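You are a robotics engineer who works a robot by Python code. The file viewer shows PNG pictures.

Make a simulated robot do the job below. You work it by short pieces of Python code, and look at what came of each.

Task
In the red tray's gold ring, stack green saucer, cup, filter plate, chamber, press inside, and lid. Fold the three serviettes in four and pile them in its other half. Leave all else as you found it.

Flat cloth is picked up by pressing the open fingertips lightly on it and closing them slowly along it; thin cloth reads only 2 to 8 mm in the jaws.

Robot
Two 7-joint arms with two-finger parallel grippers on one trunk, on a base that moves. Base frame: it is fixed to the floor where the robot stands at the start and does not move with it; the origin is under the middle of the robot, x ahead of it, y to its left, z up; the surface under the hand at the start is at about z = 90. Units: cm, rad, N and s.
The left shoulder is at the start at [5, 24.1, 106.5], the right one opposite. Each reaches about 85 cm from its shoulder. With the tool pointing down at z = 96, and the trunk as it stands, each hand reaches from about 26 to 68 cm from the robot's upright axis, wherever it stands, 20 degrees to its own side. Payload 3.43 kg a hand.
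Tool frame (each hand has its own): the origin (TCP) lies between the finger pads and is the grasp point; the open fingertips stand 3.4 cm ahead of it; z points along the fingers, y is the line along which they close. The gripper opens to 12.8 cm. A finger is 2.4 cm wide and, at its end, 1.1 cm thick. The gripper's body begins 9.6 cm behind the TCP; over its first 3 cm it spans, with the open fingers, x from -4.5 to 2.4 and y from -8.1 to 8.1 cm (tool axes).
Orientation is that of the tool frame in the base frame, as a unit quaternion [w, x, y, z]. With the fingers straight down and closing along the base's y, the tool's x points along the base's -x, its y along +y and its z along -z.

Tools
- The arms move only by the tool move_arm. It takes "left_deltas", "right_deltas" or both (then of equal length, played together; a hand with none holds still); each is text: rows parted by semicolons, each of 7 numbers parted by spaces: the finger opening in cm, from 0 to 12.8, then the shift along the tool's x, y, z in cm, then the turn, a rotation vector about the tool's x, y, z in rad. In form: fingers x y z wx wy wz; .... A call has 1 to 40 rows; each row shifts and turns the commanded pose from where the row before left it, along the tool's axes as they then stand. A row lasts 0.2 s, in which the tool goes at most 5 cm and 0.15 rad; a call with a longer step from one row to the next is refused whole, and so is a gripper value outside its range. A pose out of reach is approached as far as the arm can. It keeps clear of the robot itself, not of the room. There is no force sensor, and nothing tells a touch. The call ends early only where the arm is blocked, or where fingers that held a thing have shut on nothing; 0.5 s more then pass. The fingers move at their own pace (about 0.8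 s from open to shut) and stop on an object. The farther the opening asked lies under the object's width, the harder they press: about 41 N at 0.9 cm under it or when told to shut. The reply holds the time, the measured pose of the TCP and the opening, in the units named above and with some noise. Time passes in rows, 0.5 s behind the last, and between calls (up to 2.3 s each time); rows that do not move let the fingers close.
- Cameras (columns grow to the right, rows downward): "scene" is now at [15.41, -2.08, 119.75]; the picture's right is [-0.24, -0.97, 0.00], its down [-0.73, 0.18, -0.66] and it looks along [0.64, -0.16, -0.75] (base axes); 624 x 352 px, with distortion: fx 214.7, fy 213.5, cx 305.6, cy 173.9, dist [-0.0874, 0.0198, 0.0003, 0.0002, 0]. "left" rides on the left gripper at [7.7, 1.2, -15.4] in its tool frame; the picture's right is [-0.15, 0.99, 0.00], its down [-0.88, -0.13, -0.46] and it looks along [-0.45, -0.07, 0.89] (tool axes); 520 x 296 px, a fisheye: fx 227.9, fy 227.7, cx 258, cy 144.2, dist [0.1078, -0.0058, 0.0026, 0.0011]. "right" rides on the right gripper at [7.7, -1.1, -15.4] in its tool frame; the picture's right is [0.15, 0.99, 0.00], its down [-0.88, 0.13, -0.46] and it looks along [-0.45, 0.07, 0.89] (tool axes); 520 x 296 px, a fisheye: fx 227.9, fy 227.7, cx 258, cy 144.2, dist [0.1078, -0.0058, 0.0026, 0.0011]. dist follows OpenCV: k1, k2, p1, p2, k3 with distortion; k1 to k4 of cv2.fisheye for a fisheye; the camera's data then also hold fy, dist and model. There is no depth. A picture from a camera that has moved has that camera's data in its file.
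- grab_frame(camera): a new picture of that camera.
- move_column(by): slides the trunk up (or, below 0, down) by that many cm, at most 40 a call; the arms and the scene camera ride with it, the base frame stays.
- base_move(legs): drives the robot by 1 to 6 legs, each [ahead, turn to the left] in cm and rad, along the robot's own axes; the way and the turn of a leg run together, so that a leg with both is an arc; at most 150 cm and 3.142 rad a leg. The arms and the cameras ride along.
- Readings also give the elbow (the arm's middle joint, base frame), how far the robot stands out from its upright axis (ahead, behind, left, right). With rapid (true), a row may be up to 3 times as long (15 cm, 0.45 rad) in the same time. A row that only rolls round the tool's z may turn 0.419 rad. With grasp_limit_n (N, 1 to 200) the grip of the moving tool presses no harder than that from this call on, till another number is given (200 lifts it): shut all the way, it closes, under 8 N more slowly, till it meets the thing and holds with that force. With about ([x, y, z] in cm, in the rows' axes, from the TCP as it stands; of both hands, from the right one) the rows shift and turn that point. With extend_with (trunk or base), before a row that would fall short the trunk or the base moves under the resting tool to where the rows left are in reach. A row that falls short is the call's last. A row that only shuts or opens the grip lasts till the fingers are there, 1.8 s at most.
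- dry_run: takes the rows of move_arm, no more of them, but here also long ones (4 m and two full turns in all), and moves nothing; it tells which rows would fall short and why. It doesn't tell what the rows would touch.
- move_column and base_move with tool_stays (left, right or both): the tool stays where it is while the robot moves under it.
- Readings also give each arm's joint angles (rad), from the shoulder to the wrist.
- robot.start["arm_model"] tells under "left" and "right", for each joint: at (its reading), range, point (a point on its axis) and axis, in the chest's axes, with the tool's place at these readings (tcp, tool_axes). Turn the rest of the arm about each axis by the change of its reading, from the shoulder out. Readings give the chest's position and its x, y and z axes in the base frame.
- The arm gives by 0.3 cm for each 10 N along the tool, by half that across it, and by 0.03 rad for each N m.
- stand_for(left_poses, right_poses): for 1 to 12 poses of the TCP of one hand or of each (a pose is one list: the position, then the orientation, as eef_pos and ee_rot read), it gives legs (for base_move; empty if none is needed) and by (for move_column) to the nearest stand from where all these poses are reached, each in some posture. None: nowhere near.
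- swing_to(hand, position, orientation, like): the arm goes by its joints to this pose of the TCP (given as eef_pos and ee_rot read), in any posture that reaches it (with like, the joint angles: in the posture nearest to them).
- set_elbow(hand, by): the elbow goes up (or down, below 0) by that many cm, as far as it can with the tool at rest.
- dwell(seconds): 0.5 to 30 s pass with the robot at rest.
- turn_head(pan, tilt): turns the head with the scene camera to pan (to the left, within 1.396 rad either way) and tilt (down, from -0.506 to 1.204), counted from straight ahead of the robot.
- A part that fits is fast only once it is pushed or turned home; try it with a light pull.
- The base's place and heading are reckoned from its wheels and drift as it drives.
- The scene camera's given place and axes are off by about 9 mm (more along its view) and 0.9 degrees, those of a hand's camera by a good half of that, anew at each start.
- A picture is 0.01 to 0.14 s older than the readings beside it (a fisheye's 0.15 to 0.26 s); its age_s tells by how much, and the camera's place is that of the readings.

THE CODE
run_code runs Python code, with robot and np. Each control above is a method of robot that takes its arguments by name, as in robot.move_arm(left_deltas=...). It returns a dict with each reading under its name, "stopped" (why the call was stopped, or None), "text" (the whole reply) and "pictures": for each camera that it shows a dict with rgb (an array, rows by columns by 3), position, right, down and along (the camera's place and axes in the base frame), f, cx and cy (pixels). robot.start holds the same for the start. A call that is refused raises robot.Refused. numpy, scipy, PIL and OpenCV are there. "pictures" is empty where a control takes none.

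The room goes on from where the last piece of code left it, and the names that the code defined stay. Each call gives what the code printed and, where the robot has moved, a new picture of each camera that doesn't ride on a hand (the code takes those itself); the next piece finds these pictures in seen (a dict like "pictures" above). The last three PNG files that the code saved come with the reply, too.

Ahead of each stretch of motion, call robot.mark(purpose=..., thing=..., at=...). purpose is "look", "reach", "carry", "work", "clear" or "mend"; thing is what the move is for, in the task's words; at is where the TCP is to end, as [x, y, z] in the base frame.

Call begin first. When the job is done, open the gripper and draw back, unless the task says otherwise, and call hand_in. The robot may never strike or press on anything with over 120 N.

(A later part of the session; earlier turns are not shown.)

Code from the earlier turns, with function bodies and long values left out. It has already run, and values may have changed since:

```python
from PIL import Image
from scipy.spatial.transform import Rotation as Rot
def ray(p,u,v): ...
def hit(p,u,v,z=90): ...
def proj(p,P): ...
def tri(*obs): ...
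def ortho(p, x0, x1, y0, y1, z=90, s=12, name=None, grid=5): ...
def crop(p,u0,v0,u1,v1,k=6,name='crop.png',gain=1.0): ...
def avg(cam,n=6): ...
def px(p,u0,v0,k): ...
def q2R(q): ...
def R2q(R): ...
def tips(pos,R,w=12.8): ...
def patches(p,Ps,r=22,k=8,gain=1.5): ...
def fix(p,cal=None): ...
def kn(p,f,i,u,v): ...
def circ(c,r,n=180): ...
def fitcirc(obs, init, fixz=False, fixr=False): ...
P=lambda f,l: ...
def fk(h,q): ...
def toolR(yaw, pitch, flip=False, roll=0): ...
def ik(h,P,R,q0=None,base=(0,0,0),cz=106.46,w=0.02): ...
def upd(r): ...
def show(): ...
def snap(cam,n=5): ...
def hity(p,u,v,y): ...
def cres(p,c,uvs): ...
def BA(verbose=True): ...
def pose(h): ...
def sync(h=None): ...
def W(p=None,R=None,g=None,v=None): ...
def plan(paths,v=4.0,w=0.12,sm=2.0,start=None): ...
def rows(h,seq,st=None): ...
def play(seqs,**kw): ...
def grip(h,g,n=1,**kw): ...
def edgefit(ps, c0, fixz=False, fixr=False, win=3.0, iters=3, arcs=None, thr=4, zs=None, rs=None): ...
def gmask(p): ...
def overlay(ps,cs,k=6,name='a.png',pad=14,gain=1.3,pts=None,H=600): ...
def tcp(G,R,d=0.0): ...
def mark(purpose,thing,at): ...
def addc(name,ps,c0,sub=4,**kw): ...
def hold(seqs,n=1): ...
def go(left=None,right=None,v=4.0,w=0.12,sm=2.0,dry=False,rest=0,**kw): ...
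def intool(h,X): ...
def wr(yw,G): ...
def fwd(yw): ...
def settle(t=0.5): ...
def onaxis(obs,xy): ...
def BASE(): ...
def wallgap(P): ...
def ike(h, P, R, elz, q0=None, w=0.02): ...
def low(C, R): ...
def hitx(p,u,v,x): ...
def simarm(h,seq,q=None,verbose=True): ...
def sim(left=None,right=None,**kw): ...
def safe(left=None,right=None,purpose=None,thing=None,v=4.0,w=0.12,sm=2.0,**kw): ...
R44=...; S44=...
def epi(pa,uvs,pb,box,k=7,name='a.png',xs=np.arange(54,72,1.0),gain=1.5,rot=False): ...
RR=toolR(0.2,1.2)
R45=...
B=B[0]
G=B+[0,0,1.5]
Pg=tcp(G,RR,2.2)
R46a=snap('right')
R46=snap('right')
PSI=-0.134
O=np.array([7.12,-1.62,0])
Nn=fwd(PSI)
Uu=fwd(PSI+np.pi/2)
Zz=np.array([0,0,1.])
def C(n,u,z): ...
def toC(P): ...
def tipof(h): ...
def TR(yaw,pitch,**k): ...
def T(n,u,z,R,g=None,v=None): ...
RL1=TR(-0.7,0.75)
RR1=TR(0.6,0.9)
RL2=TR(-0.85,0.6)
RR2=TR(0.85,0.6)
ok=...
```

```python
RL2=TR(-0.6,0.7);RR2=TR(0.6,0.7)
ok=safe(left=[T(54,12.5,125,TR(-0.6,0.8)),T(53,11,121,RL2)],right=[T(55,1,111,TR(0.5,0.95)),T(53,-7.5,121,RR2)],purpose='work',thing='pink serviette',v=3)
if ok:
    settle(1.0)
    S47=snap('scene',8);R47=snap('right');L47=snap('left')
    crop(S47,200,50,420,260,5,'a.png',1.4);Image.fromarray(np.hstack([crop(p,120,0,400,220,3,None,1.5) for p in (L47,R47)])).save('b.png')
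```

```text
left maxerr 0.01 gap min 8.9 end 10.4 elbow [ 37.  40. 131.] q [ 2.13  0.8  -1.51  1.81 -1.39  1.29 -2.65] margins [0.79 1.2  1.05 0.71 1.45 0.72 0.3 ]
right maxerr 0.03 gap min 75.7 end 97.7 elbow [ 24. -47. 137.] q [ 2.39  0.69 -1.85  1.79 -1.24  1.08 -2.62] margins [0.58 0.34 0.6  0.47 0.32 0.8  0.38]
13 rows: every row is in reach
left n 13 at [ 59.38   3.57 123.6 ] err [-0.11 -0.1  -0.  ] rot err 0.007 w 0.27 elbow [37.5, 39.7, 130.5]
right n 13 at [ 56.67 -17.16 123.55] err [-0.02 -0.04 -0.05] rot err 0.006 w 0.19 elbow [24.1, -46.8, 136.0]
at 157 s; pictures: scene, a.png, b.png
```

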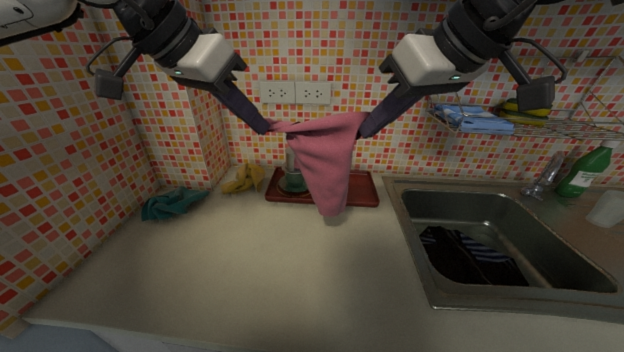

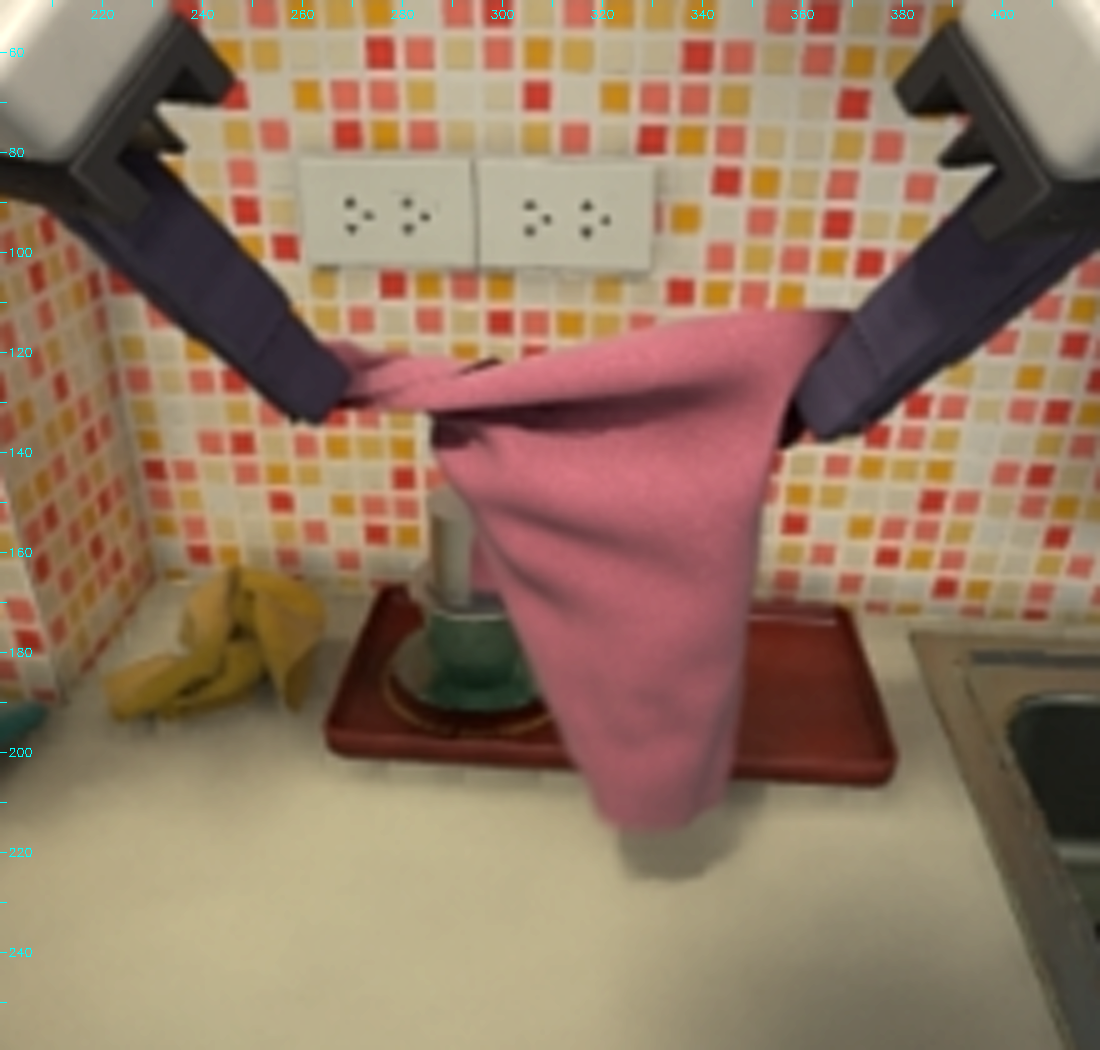

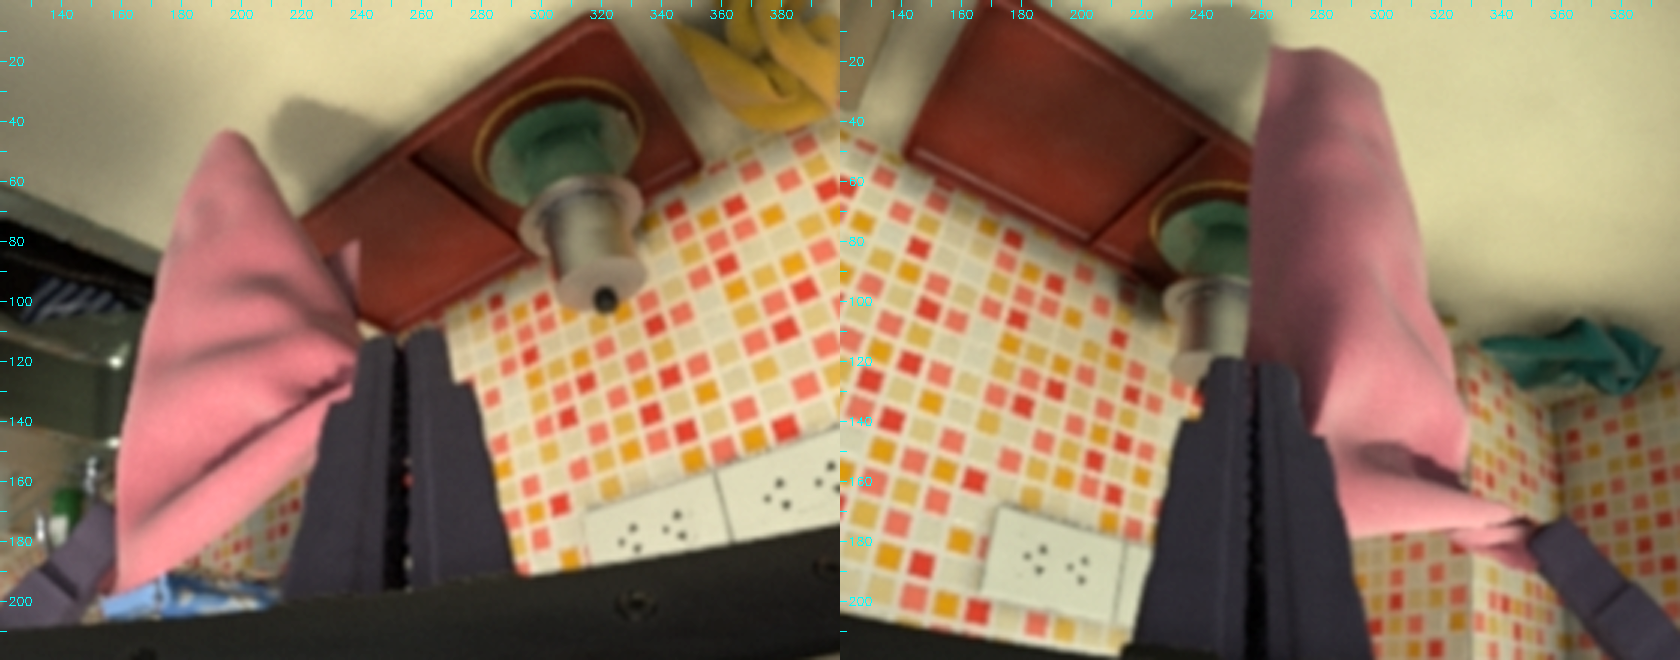

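```python
RR3=TR(0.55,0.45);RL3=TR(-0.6,0.9)
ok=safe(left=[T(55,10,115,RL3)],right=[T(55,-3,127,RR3)],purpose='mend',thing='pink serviette',v=3)
if ok:
    grip('left',3.2)
    RL4=TR(-0.55,1.1)
    ok=safe(left=[T(48,9,107,RL4)],purpose='mend',thing='pink serviette',v=3)
    settle(2.0)
    S48=snap('scene',8);R48=snap('right');L48=snap('left',8)
    crop(S48,240,60,420,250,6,'a.png',1.4);crop(L48,100,0,380,230,5,'b.png',1.4);crop(R48,120,0,400,220,3,'c.png',1.5)
```

```text
left maxerr 0.00 gap min 7.6 end 7.6 elbow [ 37.  43. 126.] q [ 1.96  0.94 -1.57  2.04 -1.73  0.98 -2.49] margins [0.86 1.22 0.99 0.47 1.14 0.74 0.37]
right maxerr 0.00 gap min 85.5 end 85.5 elbow [ 30. -35. 140.] q [ 2.37  0.26 -1.77  1.12 -1.03  1.49 -2.81] margins [0.6  0.66 0.76 0.78 1.63 0.52 0.2 ]
NOT MOVED: model
at 157 s; pictures: none, as the robot has not moved
```

```python
mark('mend','pink serviette',pose('left')[0])
r=upd(robot.set_elbow(hand='left',by=7));show();sync('left')
RR3=TR(0.45,0.45);RL3=TR(-0.6,0.85)
ok=safe(left=[T(56,7,115,RL3)],right=[T(56,-6,127,RR3)],purpose='mend',thing='pink serviette',v=3)
if ok:
    RL4=TR(-0.55,1.05)
    print(sim(left=[T(50,5,107,RL4)]))
```

```text
time 158.6 | left_eef_pos [59.38, 3.55, 123.64] | left_width 0.27 | left_elbow [32.2, 39.0, 137.8] | left_joint angles [2.541, 0.74, -2.047, 1.808, -1.115, 0.995, -2.751] | right_eef_pos [56.64, -17.11, 123.55] | right_width 0.19 | right_elbow [24.2, -46.7, 136.0] | right_joint angles [2.363, 0.689, -1.815, 1.787, -1.26, 1.091, -2.616] | chest position [7.1, -1.64, 118.43] | robot x, y, heading [7.01, -1.8, -0.134] | stands out [54.0, 28.0, 51.0, 49.0] | 
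left maxerr 0.01 gap min 11.9 end 13.0 elbow [ 34.  38. 137.] q [ 2.46  0.69 -2.18  1.95 -1.45  0.64 -2.46] margins [0.44 1.09 0.39 0.57 1.41 1.04 0.27]
right maxerr 0.00 gap min 86.7 end 86.7 elbow [ 29. -36. 140.] q [ 2.38  0.29 -1.8   1.13 -1.05  1.5  -2.75] margins [0.59 0.7  0.75 0.78 1.63 0.51 0.25]
5 rows: every row is in reach
left n 5 at [ 61.66  -0.46 117.24] err [ 0.   -0.01 -0.  ] rot err 0.004 w 0.27 elbow [34.5, 37.6, 137.1]
right n 5 at [ 60.35 -15.37 130.02] err [-0.06  0.14 -0.04] rot err 0.006 w 0.19 elbow [28.8, -36.1, 140.1]
left maxerr 0.02 gap min 10.9 end 10.9 elbow [ 37.  39. 132.] q [ 2.22  0.77 -2.18  2.39 -2.56  0.79 -1.5 ] margins [0.49 1.09 0.31 0.12 0.3  1.21 0.64]
True
at 160 s; pictures: scene
```

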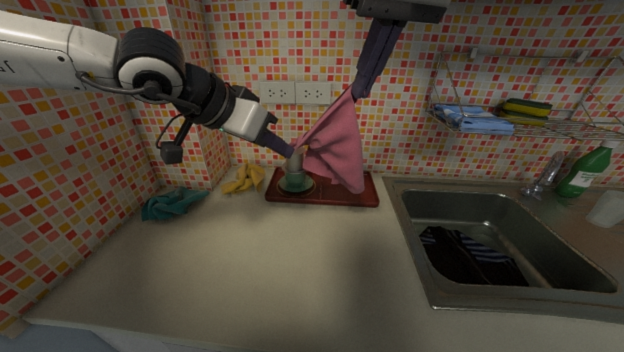

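```python
mark('mend','pink serviette',pose('left')[0])
grip('left',3.2)
RL4=TR(-0.65,1.0)
ok=safe(left=[T(52,4,107,RL4)],purpose='mend',thing='pink serviette',v=3)
settle(2.0)
S48=snap('scene',8);R48=snap('right');L48=snap('left',8)
crop(S48,260,60,420,250,6,'a.png',1.4);crop(L48,100,0,380,230,5,'b.png',1.4);crop(R48,120,0,400,220,3,'c.png',1.5);
```

```text
left n 1 at [ 61.69  -0.42 117.23] err [ 0.03  0.03 -0.01] rot err 0.003 w 3.15 elbow [34.5, 37.7, 137.0]
left maxerr 0.02 gap min 11.2 end 11.2 elbow [ 37.  39. 132.] q [ 2.23  0.76 -2.19  2.26 -2.38  0.6  -1.73] margins [0.51 1.09 0.31 0.26 0.49 1.39 0.59]
6 rows: every row is in reach
left n 6 at [ 57.21  -2.6  108.88] err [ 0.05 -0.02  0.04] rot err 0.005 w 3.15 elbow [37.5, 39.5, 130.9]
at 168 s; pictures: scene, a.png, b.png, c.png
```

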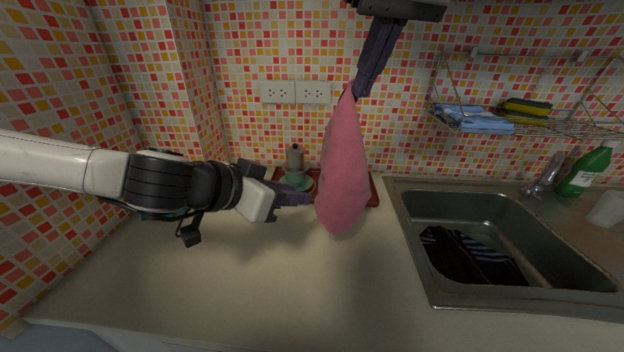

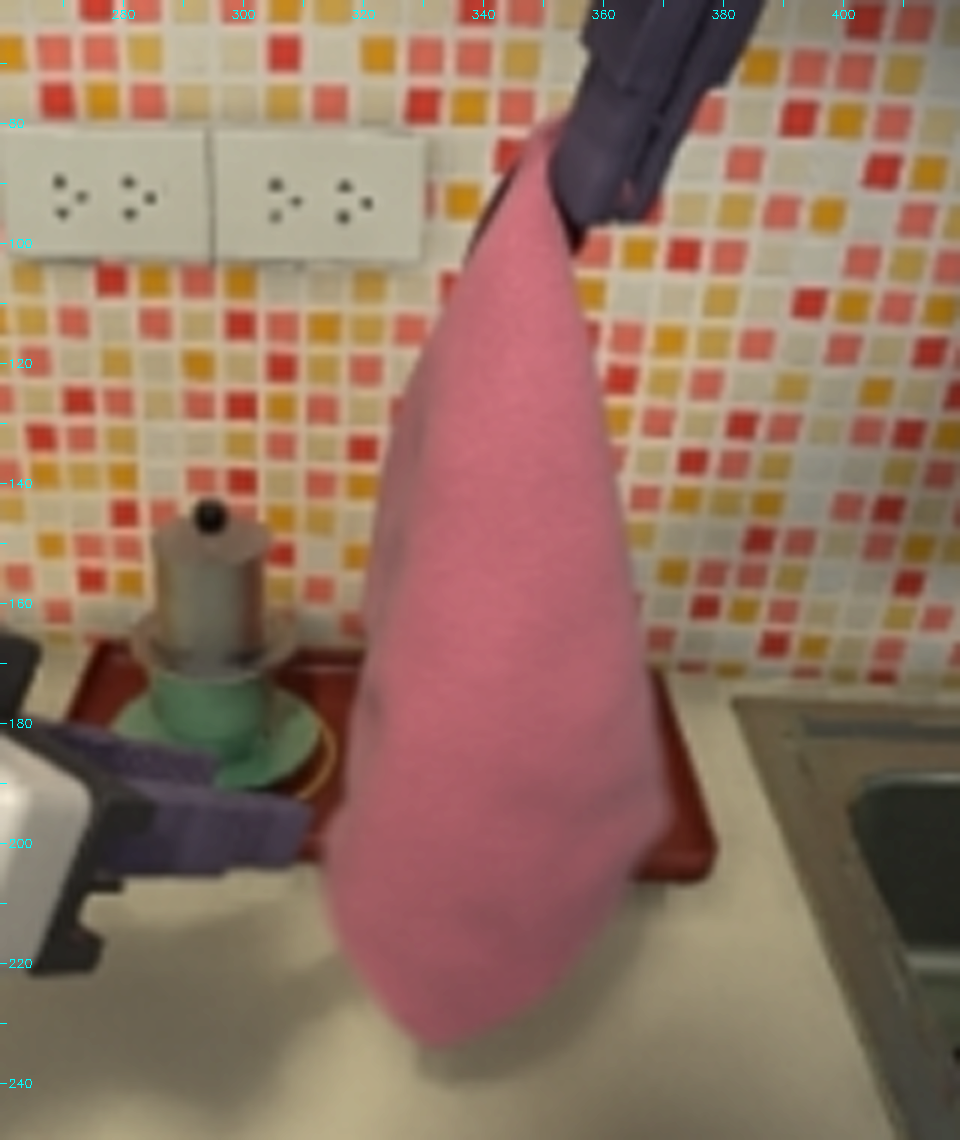

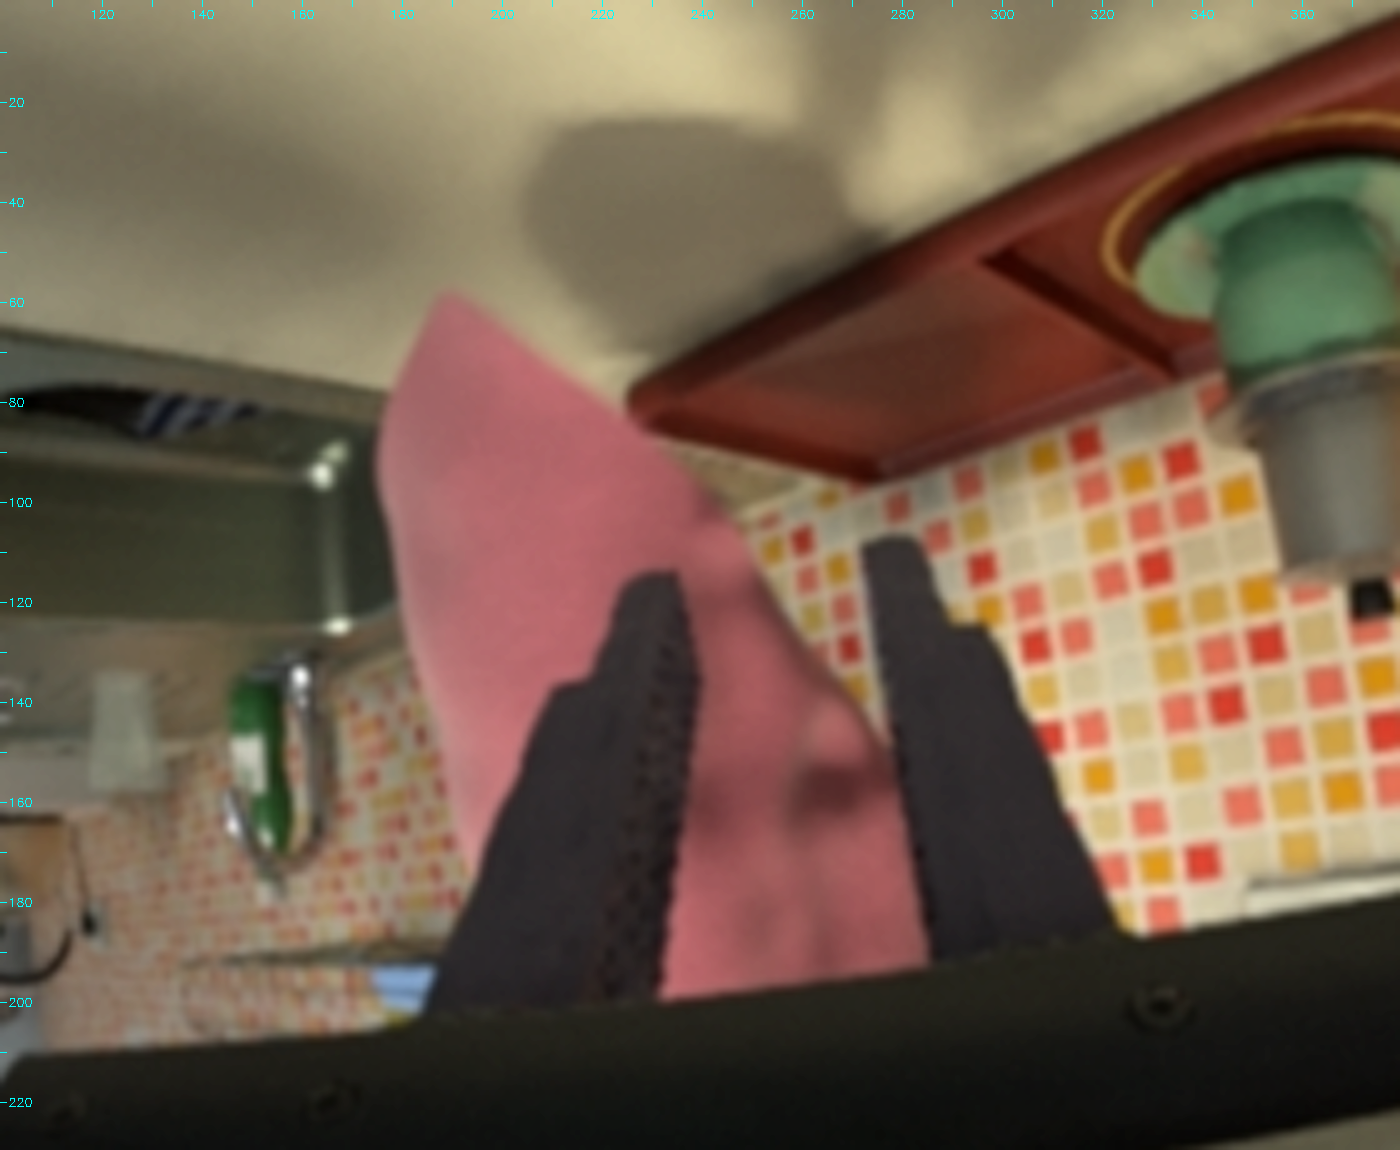

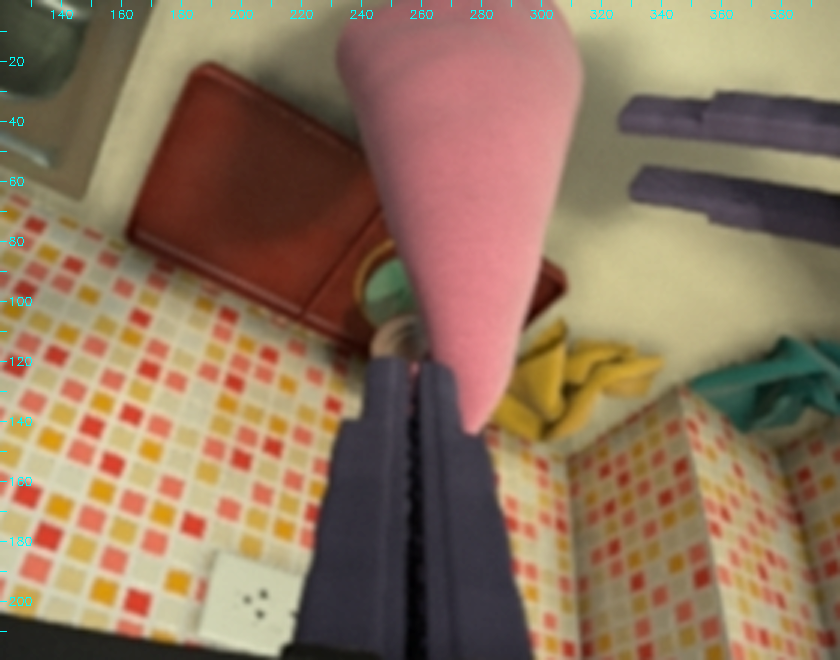

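```python
def F(yaw,pitch): return TR(yaw,pitch,flip=True)
pr=[T(56,-7,127,TR(-0.7,0.0)),T(56,-8,127,F(1.35,0.75))]
sim(right=pr)
for yw,th in [(-0.9,1.1),(-1.1,1.1),(-1.1,0.8),(-0.7,1.1),(-1.3,0.9)]:
    for sgn in (1,-1):
        Rf=F(yw,th);mid=Rf@Rot.from_euler('z',sgn*np.pi/2).as_matrix()
        print(yw,th,sgn,end=' ');sim(left=[T(52,5,108,mid),T(53,4,108,Rf),T(55,-3,106,Rf)])
```

```text
right maxerr 3.39 gap min 73.3 end 93.5 elbow [ 29. -43. 136.] q [ 2.26  0.53 -1.88  1.04 -0.54  1.39 -0.79] margins [0.58 0.25 0.06 0.25 1.82 0.06 0.27]
-0.9 1.1 1 left maxerr 0.03 gap min 5.9 end 11.6 elbow [ 42.  38. 119.] q [ 1.58  0.75 -1.59  2.01 -2.19  0.57  0.71] margins [0.79 1.15 0.44 0.26 0.53 1.38 1.22]
-0.9 1.1 -1 left maxerr 22.17 gap min 9.3 end 43.4 elbow [ 21.   9. 146.] q [ 2.93 -0.36 -2.53  2.24 -2.82  0.76 -2.89] margins [0.04 0.04 0.04 0.1  0.04 1.24 0.11]
-1.1 1.1 1 left maxerr 0.03 gap min 6.2 end 14.2 elbow [ 41.  35. 130.] q [ 2.07  0.64 -2.22  1.87 -0.42  0.08 -0.86] margins [0.77 1.04 0.31 0.26 0.54 1.39 0.98]
-1.1 1.1 -1 left maxerr 26.50 gap min 8.4 end 43.4 elbow [ 21.   9. 146.] q [ 2.93 -0.36 -2.53  2.24 -2.81  0.78 -2.93] margins [0.04 0.04 0.04 0.11 0.05 1.21 0.07]
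-1.1 0.8 1 left maxerr 0.03 gap min 10.0 end 19.4 elbow [ 40.  30. 135.] q [ 2.24  0.45 -2.27  1.72 -0.7   0.4  -0.38] margins [0.66 0.85 0.29 0.26 0.55 1.35 1.16]
-1.1 0.8 -1 left maxerr 26.93 gap min 10.5 end 43.0 elbow [ 21.   9. 146.] q [ 2.92 -0.35 -2.52  2.15 -2.76  0.33 -2.96] margins [0.04 0.06 0.04 0.18 0.11 1.39 0.04]
-0.7 1.1 1 left maxerr 0.02 gap min 6.7 end 13.8 elbow [ 43.  36. 114.] q [ 1.39  0.66 -1.38  2.11 -2.48  0.93  0.96] margins [0.79 1.06 0.44 0.23 0.38 1.08 1.23]
-0.7 1.1 -1 left maxerr 16.38 gap min 10.7 end 43.4 elbow [ 21.   9. 146.] q [ 2.93 -0.36 -2.5   2.28 -2.81  0.63 -2.95] margins [0.04 0.04 0.07 0.06 0.05 1.12 0.05]
-1.3 0.9 1 left maxerr 0.03 gap min 9.2 end 17.7 elbow [ 41.  32. 132.] q [ 2.13  0.51 -2.23  1.62 -0.3   0.5  -1.  ] margins [0.68 0.91 0.29 0.27 0.56 1.3  0.69]
-1.3 0.9 -1 left maxerr 30.51 gap min 9.8 end 43.1 elbow [ 22.   9. 146.] q [ 2.92 -0.35 -2.51  2.19 -2.8   0.46 -2.95] margins [0.05 0.05 0.05 0.14 0.06 1.29 0.05]
at 168 s; pictures: none, as the robot has not moved
```

```python
def rollz(R,a): return R@Rot.from_euler('z',a).as_matrix()
pr=[T(54,-10,125,rollz(TR(0.9,0.65),np.pi/2)),T(54,-13,125,F(1.35,0.75))]
Rf=F(-0.9,1.0)
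pl_=[T(52,1,107,rollz(TR(-0.8,0.9),np.pi/2)),T(51,-1,106,Rf)]
ok=safe(left=pl_,right=pr,purpose='mend',thing='pink serviette',w=0.14)
if ok:
    settle(2.0)
    S49=snap('scene',8);R49=snap('right');L49=snap('left',8)
    crop(S49,280,60,460,260,6,'a.png',1.4);crop(L49,100,0,380,230,5,'b.png',1.4);crop(R49,120,0,400,220,4,'c.png',1.5)
```

```text
left maxerr 17.54 gap min 10.8 end 43.1 elbow [ 22.   9. 146.] q [ 2.92 -0.35 -2.52  2.33 -2.78  0.62 -2.96] margins [0.05 0.05 0.05 0.19 0.08 1.39 0.04]
right maxerr 0.03 gap min 86.9 end 97.5 elbow [ 25. -46. 136.] q [ 2.35  0.67 -2.03  1.2  -0.47  1.36 -0.87] margins [0.55 0.7  0.53 1.06 1.82 0.51 0.27]
NOT MOVED: model
at 168 s; pictures: none, as the robot has not moved
```

```python
pl_=[T(52,1,107,rollz(TR(-0.8,0.9),-np.pi/2)),T(51,-1,106,Rf)]
ok=safe(left=pl_,right=pr,purpose='mend',thing='pink serviette',w=0.14)
if ok:
    settle(2.0)
    S49=snap('scene',8);R49=snap('right');L49=snap('left',8)
    crop(S49,280,60,460,260,6,'a.png',1.4);crop(L49,100,0,380,230,5,'b.png',1.4);crop(R49,120,0,400,220,4,'c.png',1.5)
```

```text
left maxerr 0.02 gap min 10.1 end 10.1 elbow [ 41.  40. 120.] q [ 1.65  0.82 -1.58  2.14 -2.06  0.71  0.68] margins [0.79 1.17 0.45 0.26 0.53 1.3  1.23]
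right maxerr 0.02 gap min 86.9 end 97.6 elbow [ 25. -46. 136.] q [ 2.35  0.68 -2.03  1.2  -0.47  1.36 -0.87] margins [0.56 0.7  0.53 1.07 1.82 0.51 0.28]
24 rows: every row is in reach
left n 24 at [ 56.11  -6.94 107.84] err [0.04 0.03 0.  ] rot err 0.007 w 3.15 elbow [40.6, 39.7, 119.9]
right n 24 at [ 58.1  -23.84 127.47] err [ 0.01  0.05 -0.02] rot err 0.002 w 0.19 elbow [24.8, -46.4, 135.9]
at 177 s; pictures: scene, a.png, b.png, c.png
```

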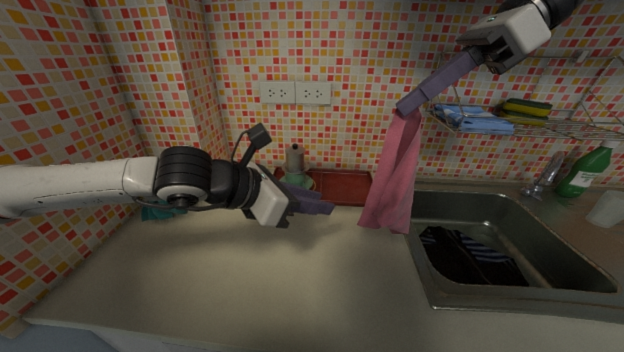

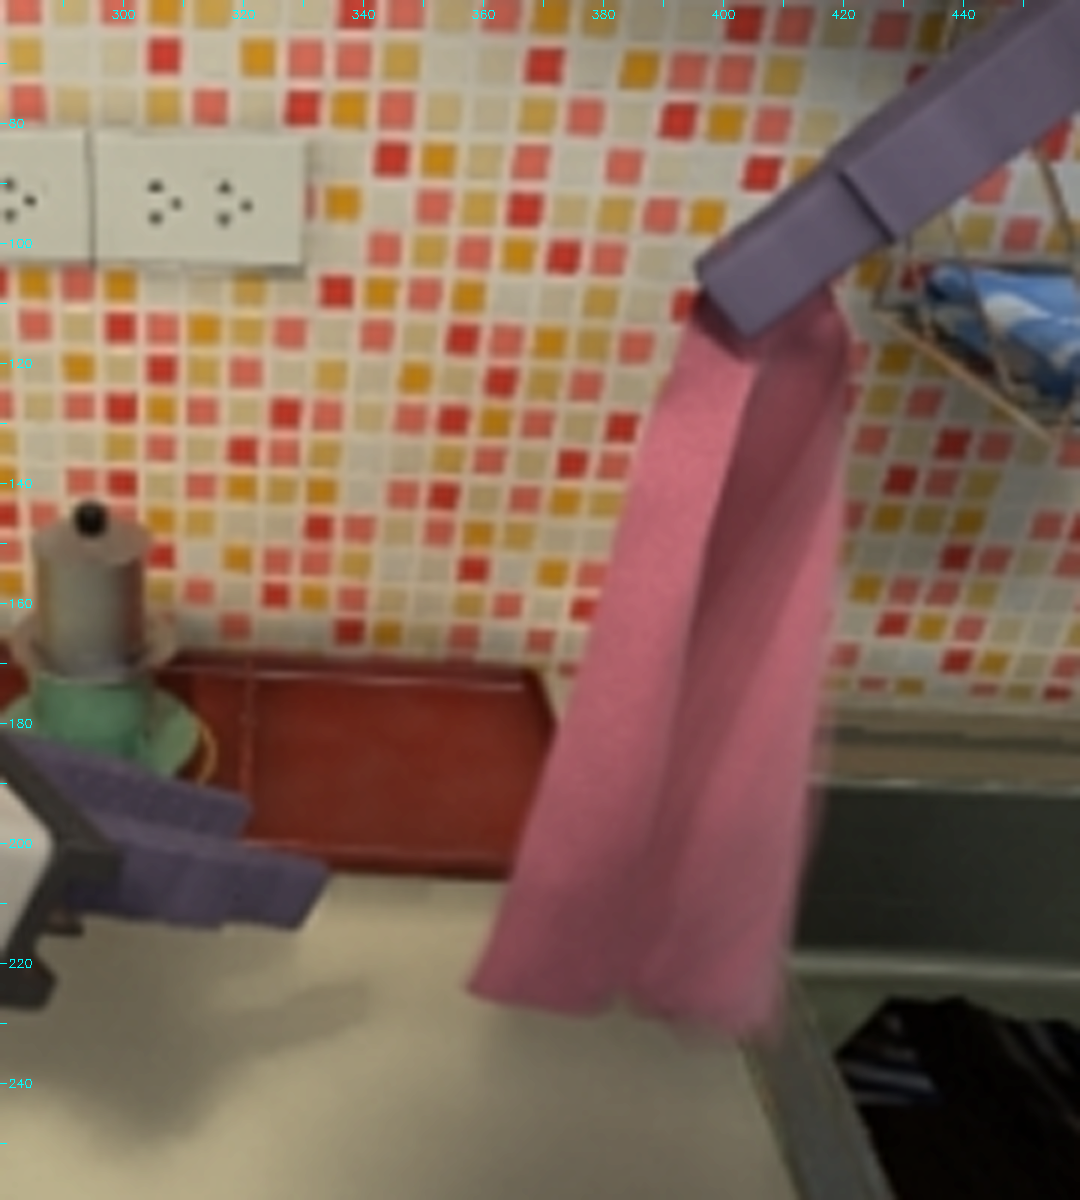

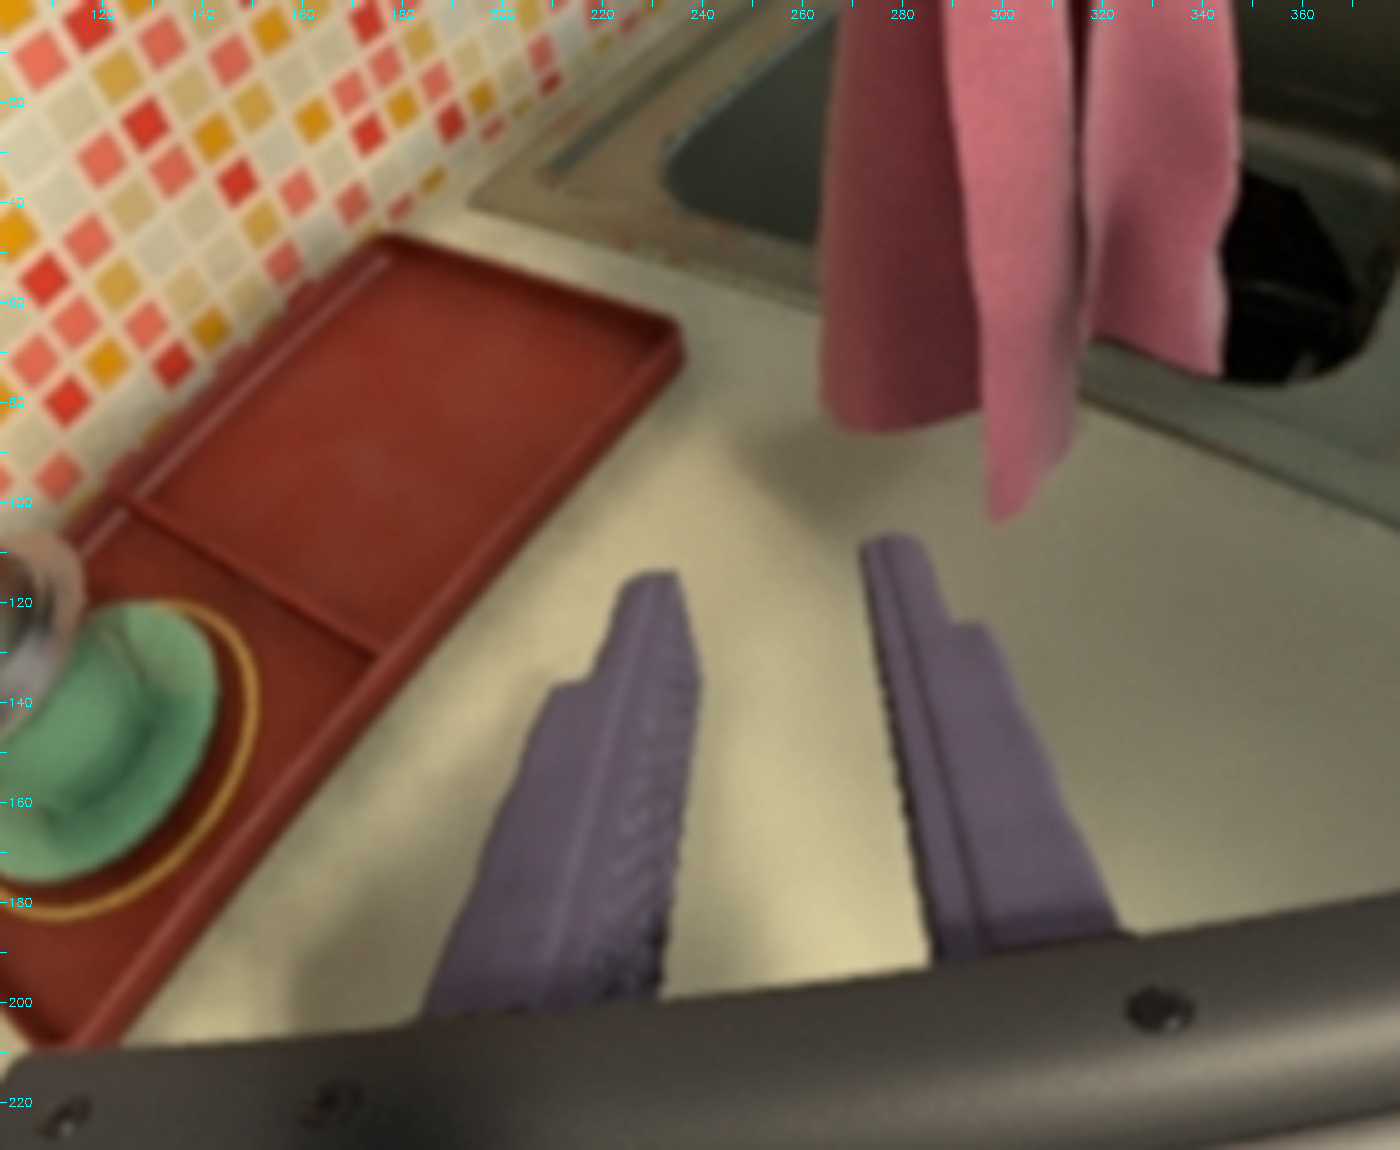

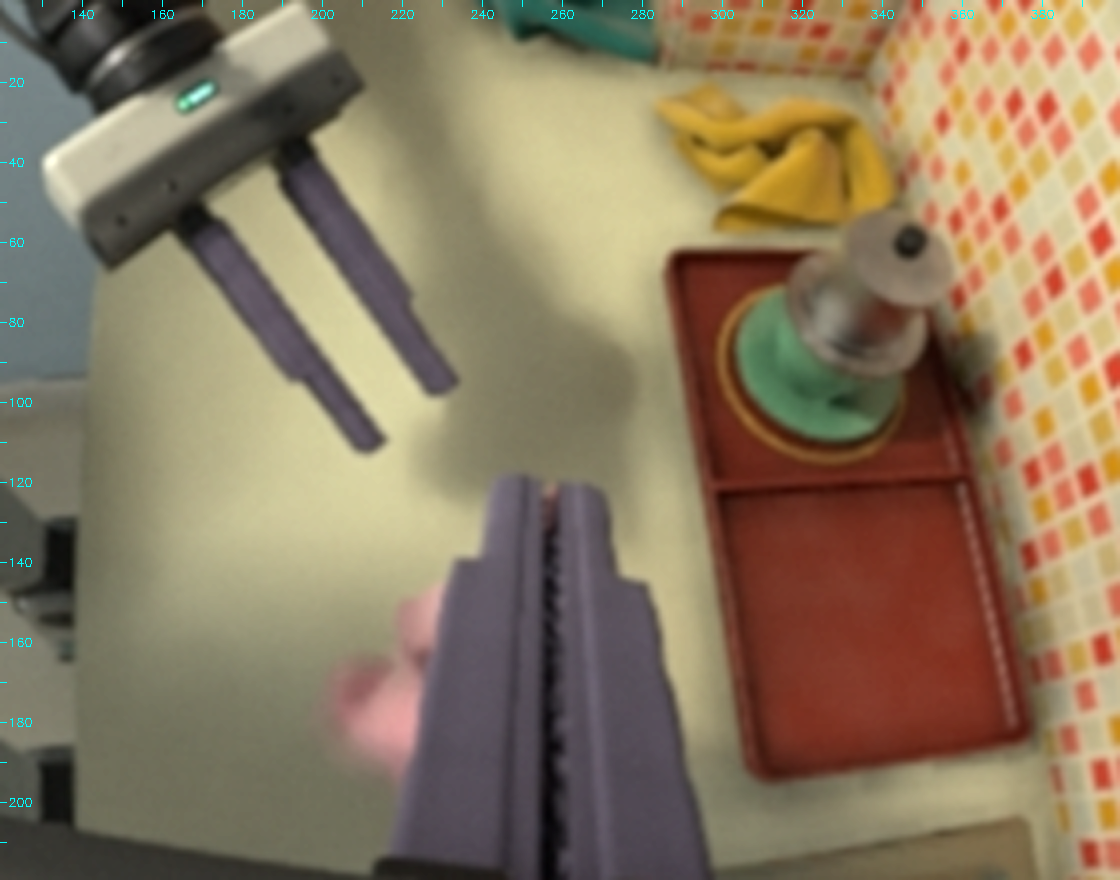

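```python
settle(3.0)
S50=snap('scene',6);L50=snap('left',6)
crop(S50,330,90,440,250,6,'a.png',1.4)
epi(S50,[(357,224),(382,228),(408,232)],L50,(240,0,370,130),8,'b.png',xs=np.arange(48,68,1.0),gain=1.4)
```

```text
at 180 s; pictures: scene, a.png, b.png
```

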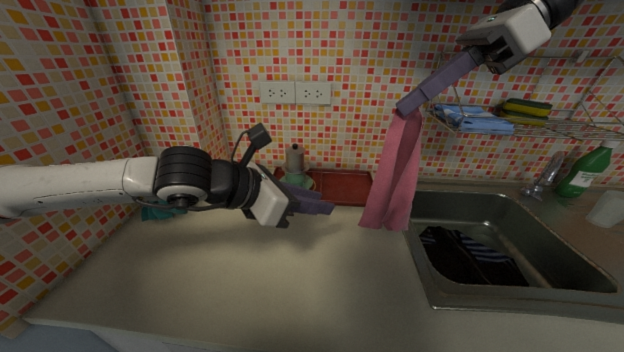

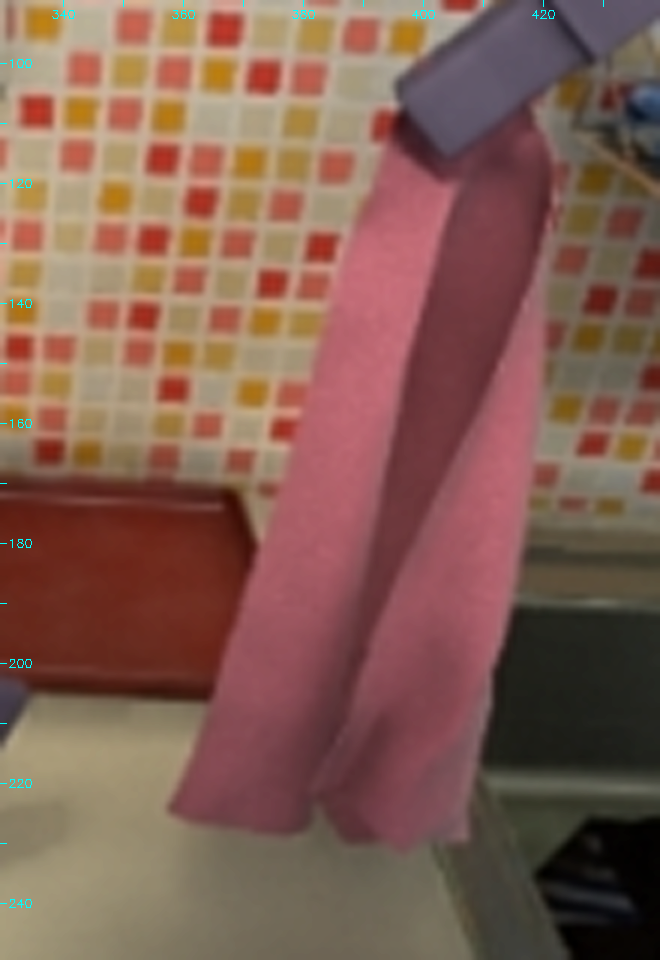

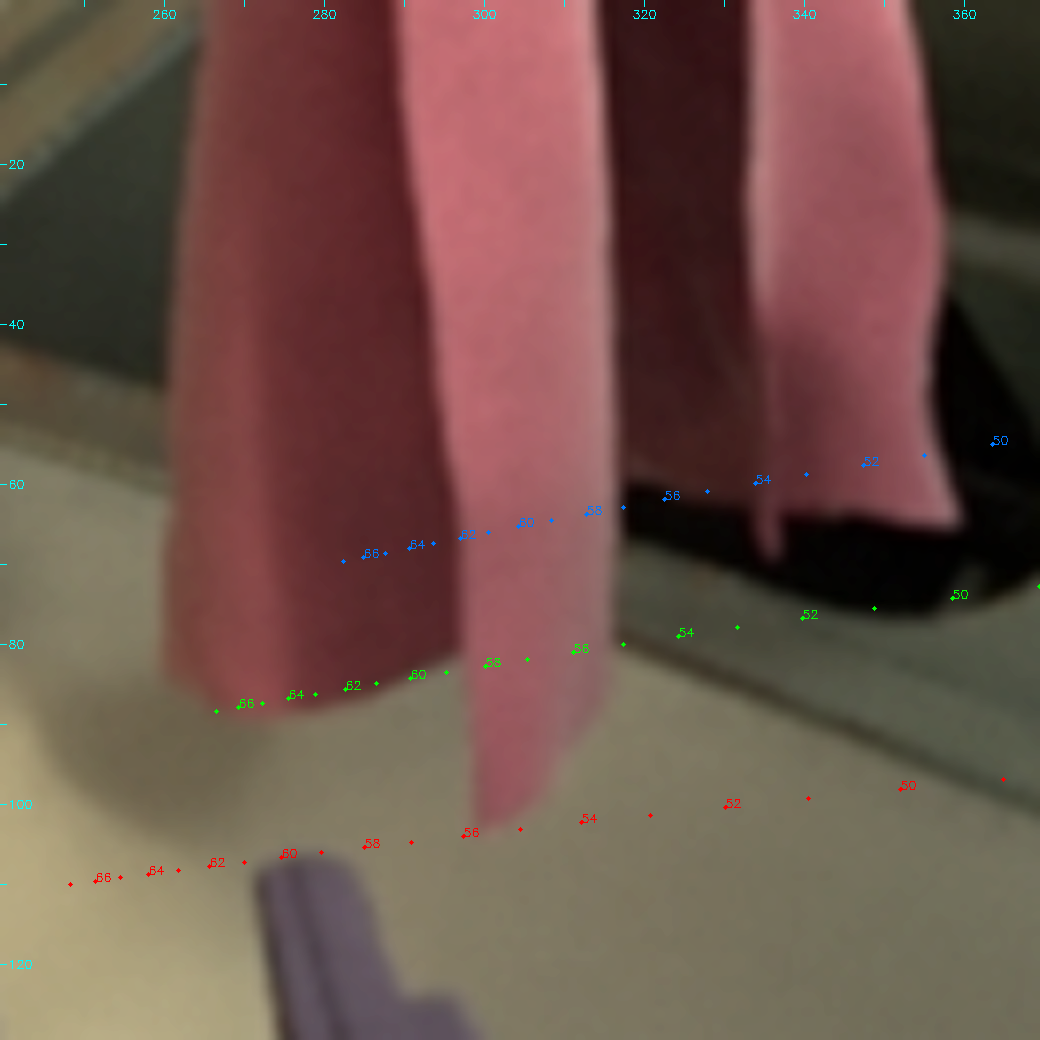

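```python
B,e=tri((S50,357.2,224),(L50,299.3,103));print(toC(B),e,'dist from right tip',np.linalg.norm(B-tipof('right')))
B2,e=tri((S50,376,227.5),(L50,314.5,86));print(toC(B2),e)
B3,e=tri((S50,365,201),(L50,297.3,66));print(toC(B3),e)
print('far',toC(tri((S50,388,229),(L50,267,89))[0]))
d=toC(B2)-toC(B);print('flap yaw',np.arctan2(d[1],d[0]))
for yw,th in [(-1.3,1.15),(-1.5,1.15),(-1.3,1.0)]:
    Rf=F(yw,th);G=B+[0,0,1.5]
    sim(left=[W(tcp(G-4*Rf[:,2],Rf),Rf),W(tcp(G,Rf,2.2))])
```

```text
[ 50.19074375  -8.31861784 101.2451703 ] [0.03, 0.03] dist from right tip 24.465443366183532
[ 49.99823672 -12.38235027 100.63964439] [0.02, 0.02]
[ 51.00348063  -9.07433748 106.66793173] [0.29, 0.29]
far [ 64.7232511  -21.37974282  84.87936919]
flap yaw -1.61813291118298
left maxerr 0.02 gap min 9.7 end 15.0 elbow [ 44.  34. 116.] q [ 1.48  0.62 -1.63  1.81 -1.38  0.34 -0.32] margins [1.34 1.02 0.92 0.38 0.82 1.33 2.36]
left maxerr 0.02 gap min 9.7 end 16.4 elbow [ 44.  33. 113.] q [ 1.34  0.57 -1.44  1.62 -1.    0.63 -0.86] margins [1.34 0.97 0.94 0.39 0.83 1.33 2.13]
left maxerr 0.02 gap min 10.1 end 16.3 elbow [ 44.  33. 118.] q [ 1.55  0.57 -1.63  1.78 -1.45  0.52 -0.18] margins [1.32 0.97 0.94 0.39 0.84 1.32 2.38]
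at 180 s; pictures: none, as the robot has not moved
```

```python
Rf=F(-1.35,1.05);G=B+[0,0,1.6]
ok=safe(left=[W(tcp(G-4.5*Rf[:,2]+[0,0,-0.5],Rf),Rf,v=2.5),W(tcp(G-1*Rf[:,2],Rf),v=1.5)],purpose='mend',thing='pink serviette',rest=2)
L51=snap('left');S51=snap('scene')
print(proj(L51,B),proj(S51,B))
Image.fromarray(np.hstack([crop(L51,180,40,330,190,6,None,1.4),crop(S51,290,130,440,280,6,None,1.4)])).save('a.png')
```

```text
left maxerr 0.02 gap min 10.0 end 13.7 elbow [ 43.  36. 117.] q [ 1.52  0.67 -1.57  1.81 -1.26  0.54 -0.42] margins [1.33 1.07 0.94 0.39 0.84 1.33 2.38]
8 rows: every row is in reach
left n 10 at [ 55.45 -12.77 105.1 ] err [ 0.03 -0.    0.07] rot err 0.008 w 3.15 elbow [43.01, 35.7, 116.9]
[[258.03793115 128.07906306]] [[357.28048684 224.01250302]]
at 182 s; pictures: scene, a.png
```

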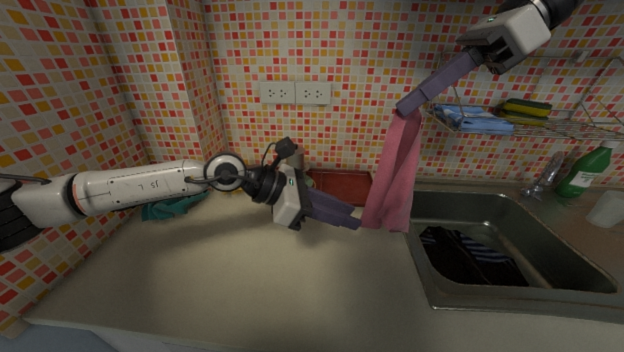

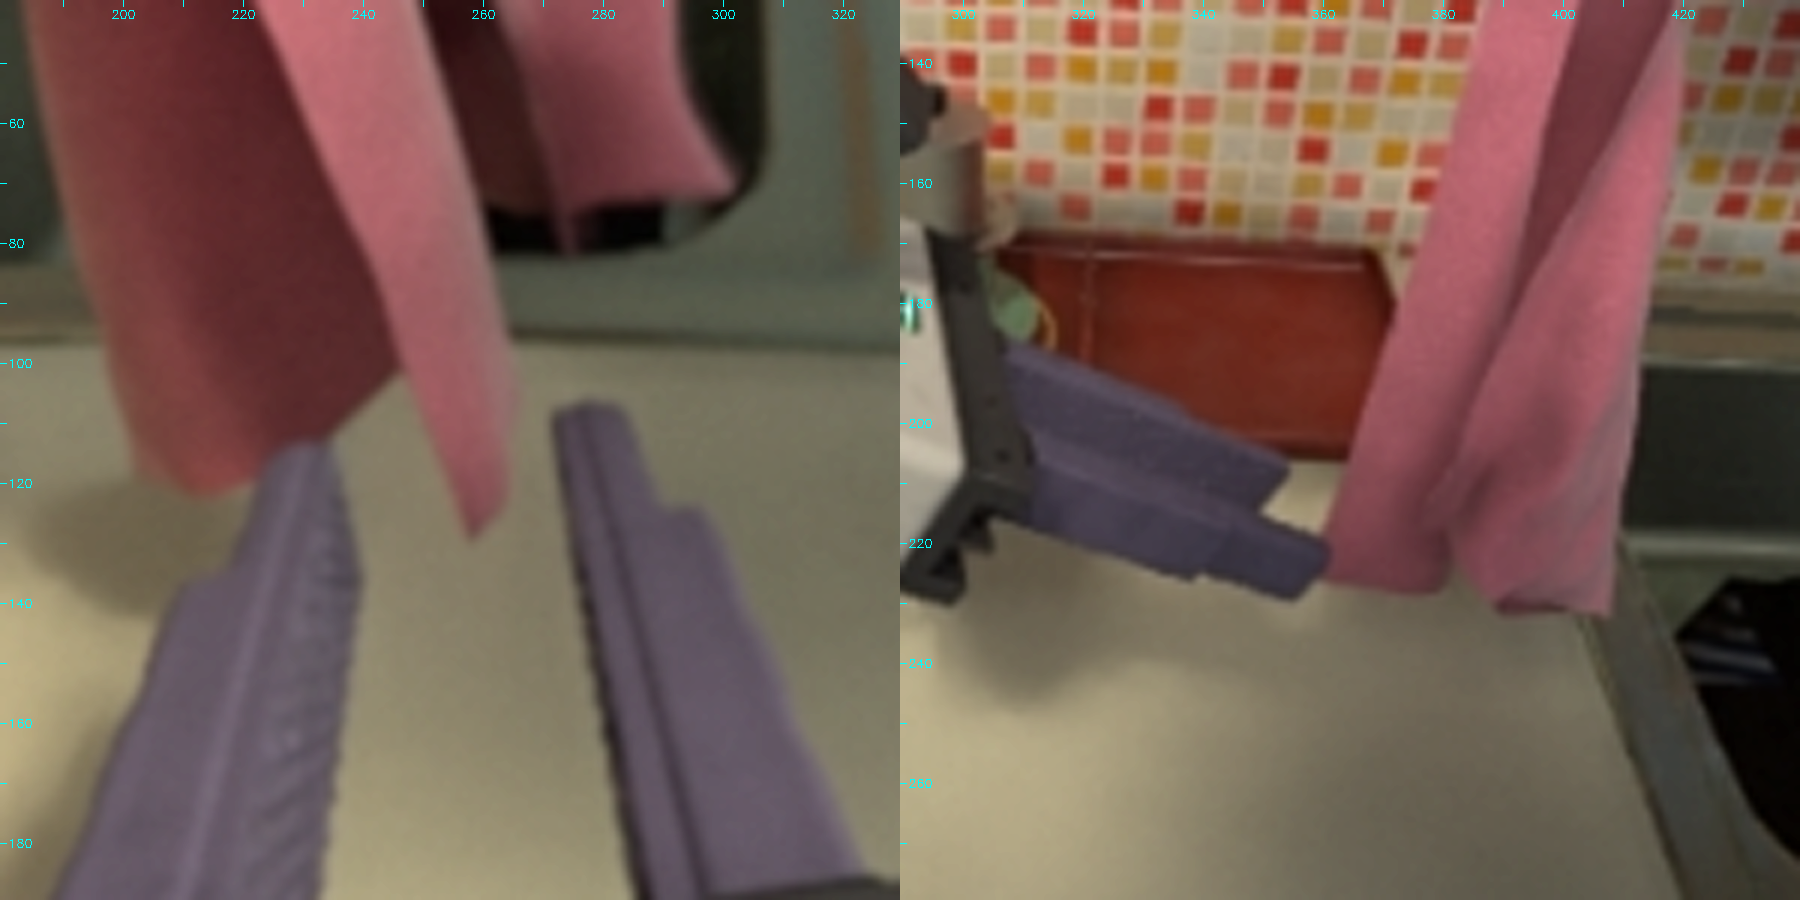

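```python
for nm,o in [('C',[(L50,299.3,103),(L51,258,129.5),(S50,357.2,224)]),('far',[(L50,268,89),(L51,212,122)]),('farleft',[(L50,260,82),(L51,202,118)]),('tip',[(L50,335.5,69),(L51,274,81.5)]),('tip+S',[(L51,274,81.5),(S51,390,230.5)]),('cor',[(L50,359.5,65),(L51,302.5,70.5)]),('cor+S',[(L51,302.5,70.5),(S51,408,231.5)])]:
    X,e=tri(*o);print(nm,np.round(toC(X),1),e,'dist %.1f'%np.linalg.norm(X-tipof('right')),np.round(proj(S51,X)[0]))
R51=snap('right');Image.fromarray(np.hstack([crop(R51,170,90,330,230,5,None,1.4),crop(L51,160,0,320,140,5,None,1.6)])).save('a.png')
```

```text
C [ 50.2  -8.3 101.2] [0.08, 0.09, 0.01] dist 24.5 [357. 224.]
far [ 58.9 -14.2  94.1] [0.13, 0.13] dist 31.3 [372. 221.]
farleft [ 58.1 -11.2  98.8] [0.1, 0.1] dist 26.5 [364. 209.]
tip [ 50.4 -23.   94.6] [0.32, 0.32] dist 32.2 [416. 247.]
tip+S [ 49.1 -15.2 101.1] [0.17, 0.17] dist 24.5 [390. 230.]
cor [ 45.9 -17.8 101.4] [0.41, 0.41] dist 25.4 [408. 242.]
cor+S [ 46.3 -17.  102.7] [0.97, 0.97] dist 23.9 [405. 235.]
at 182 s; pictures: a.png
```

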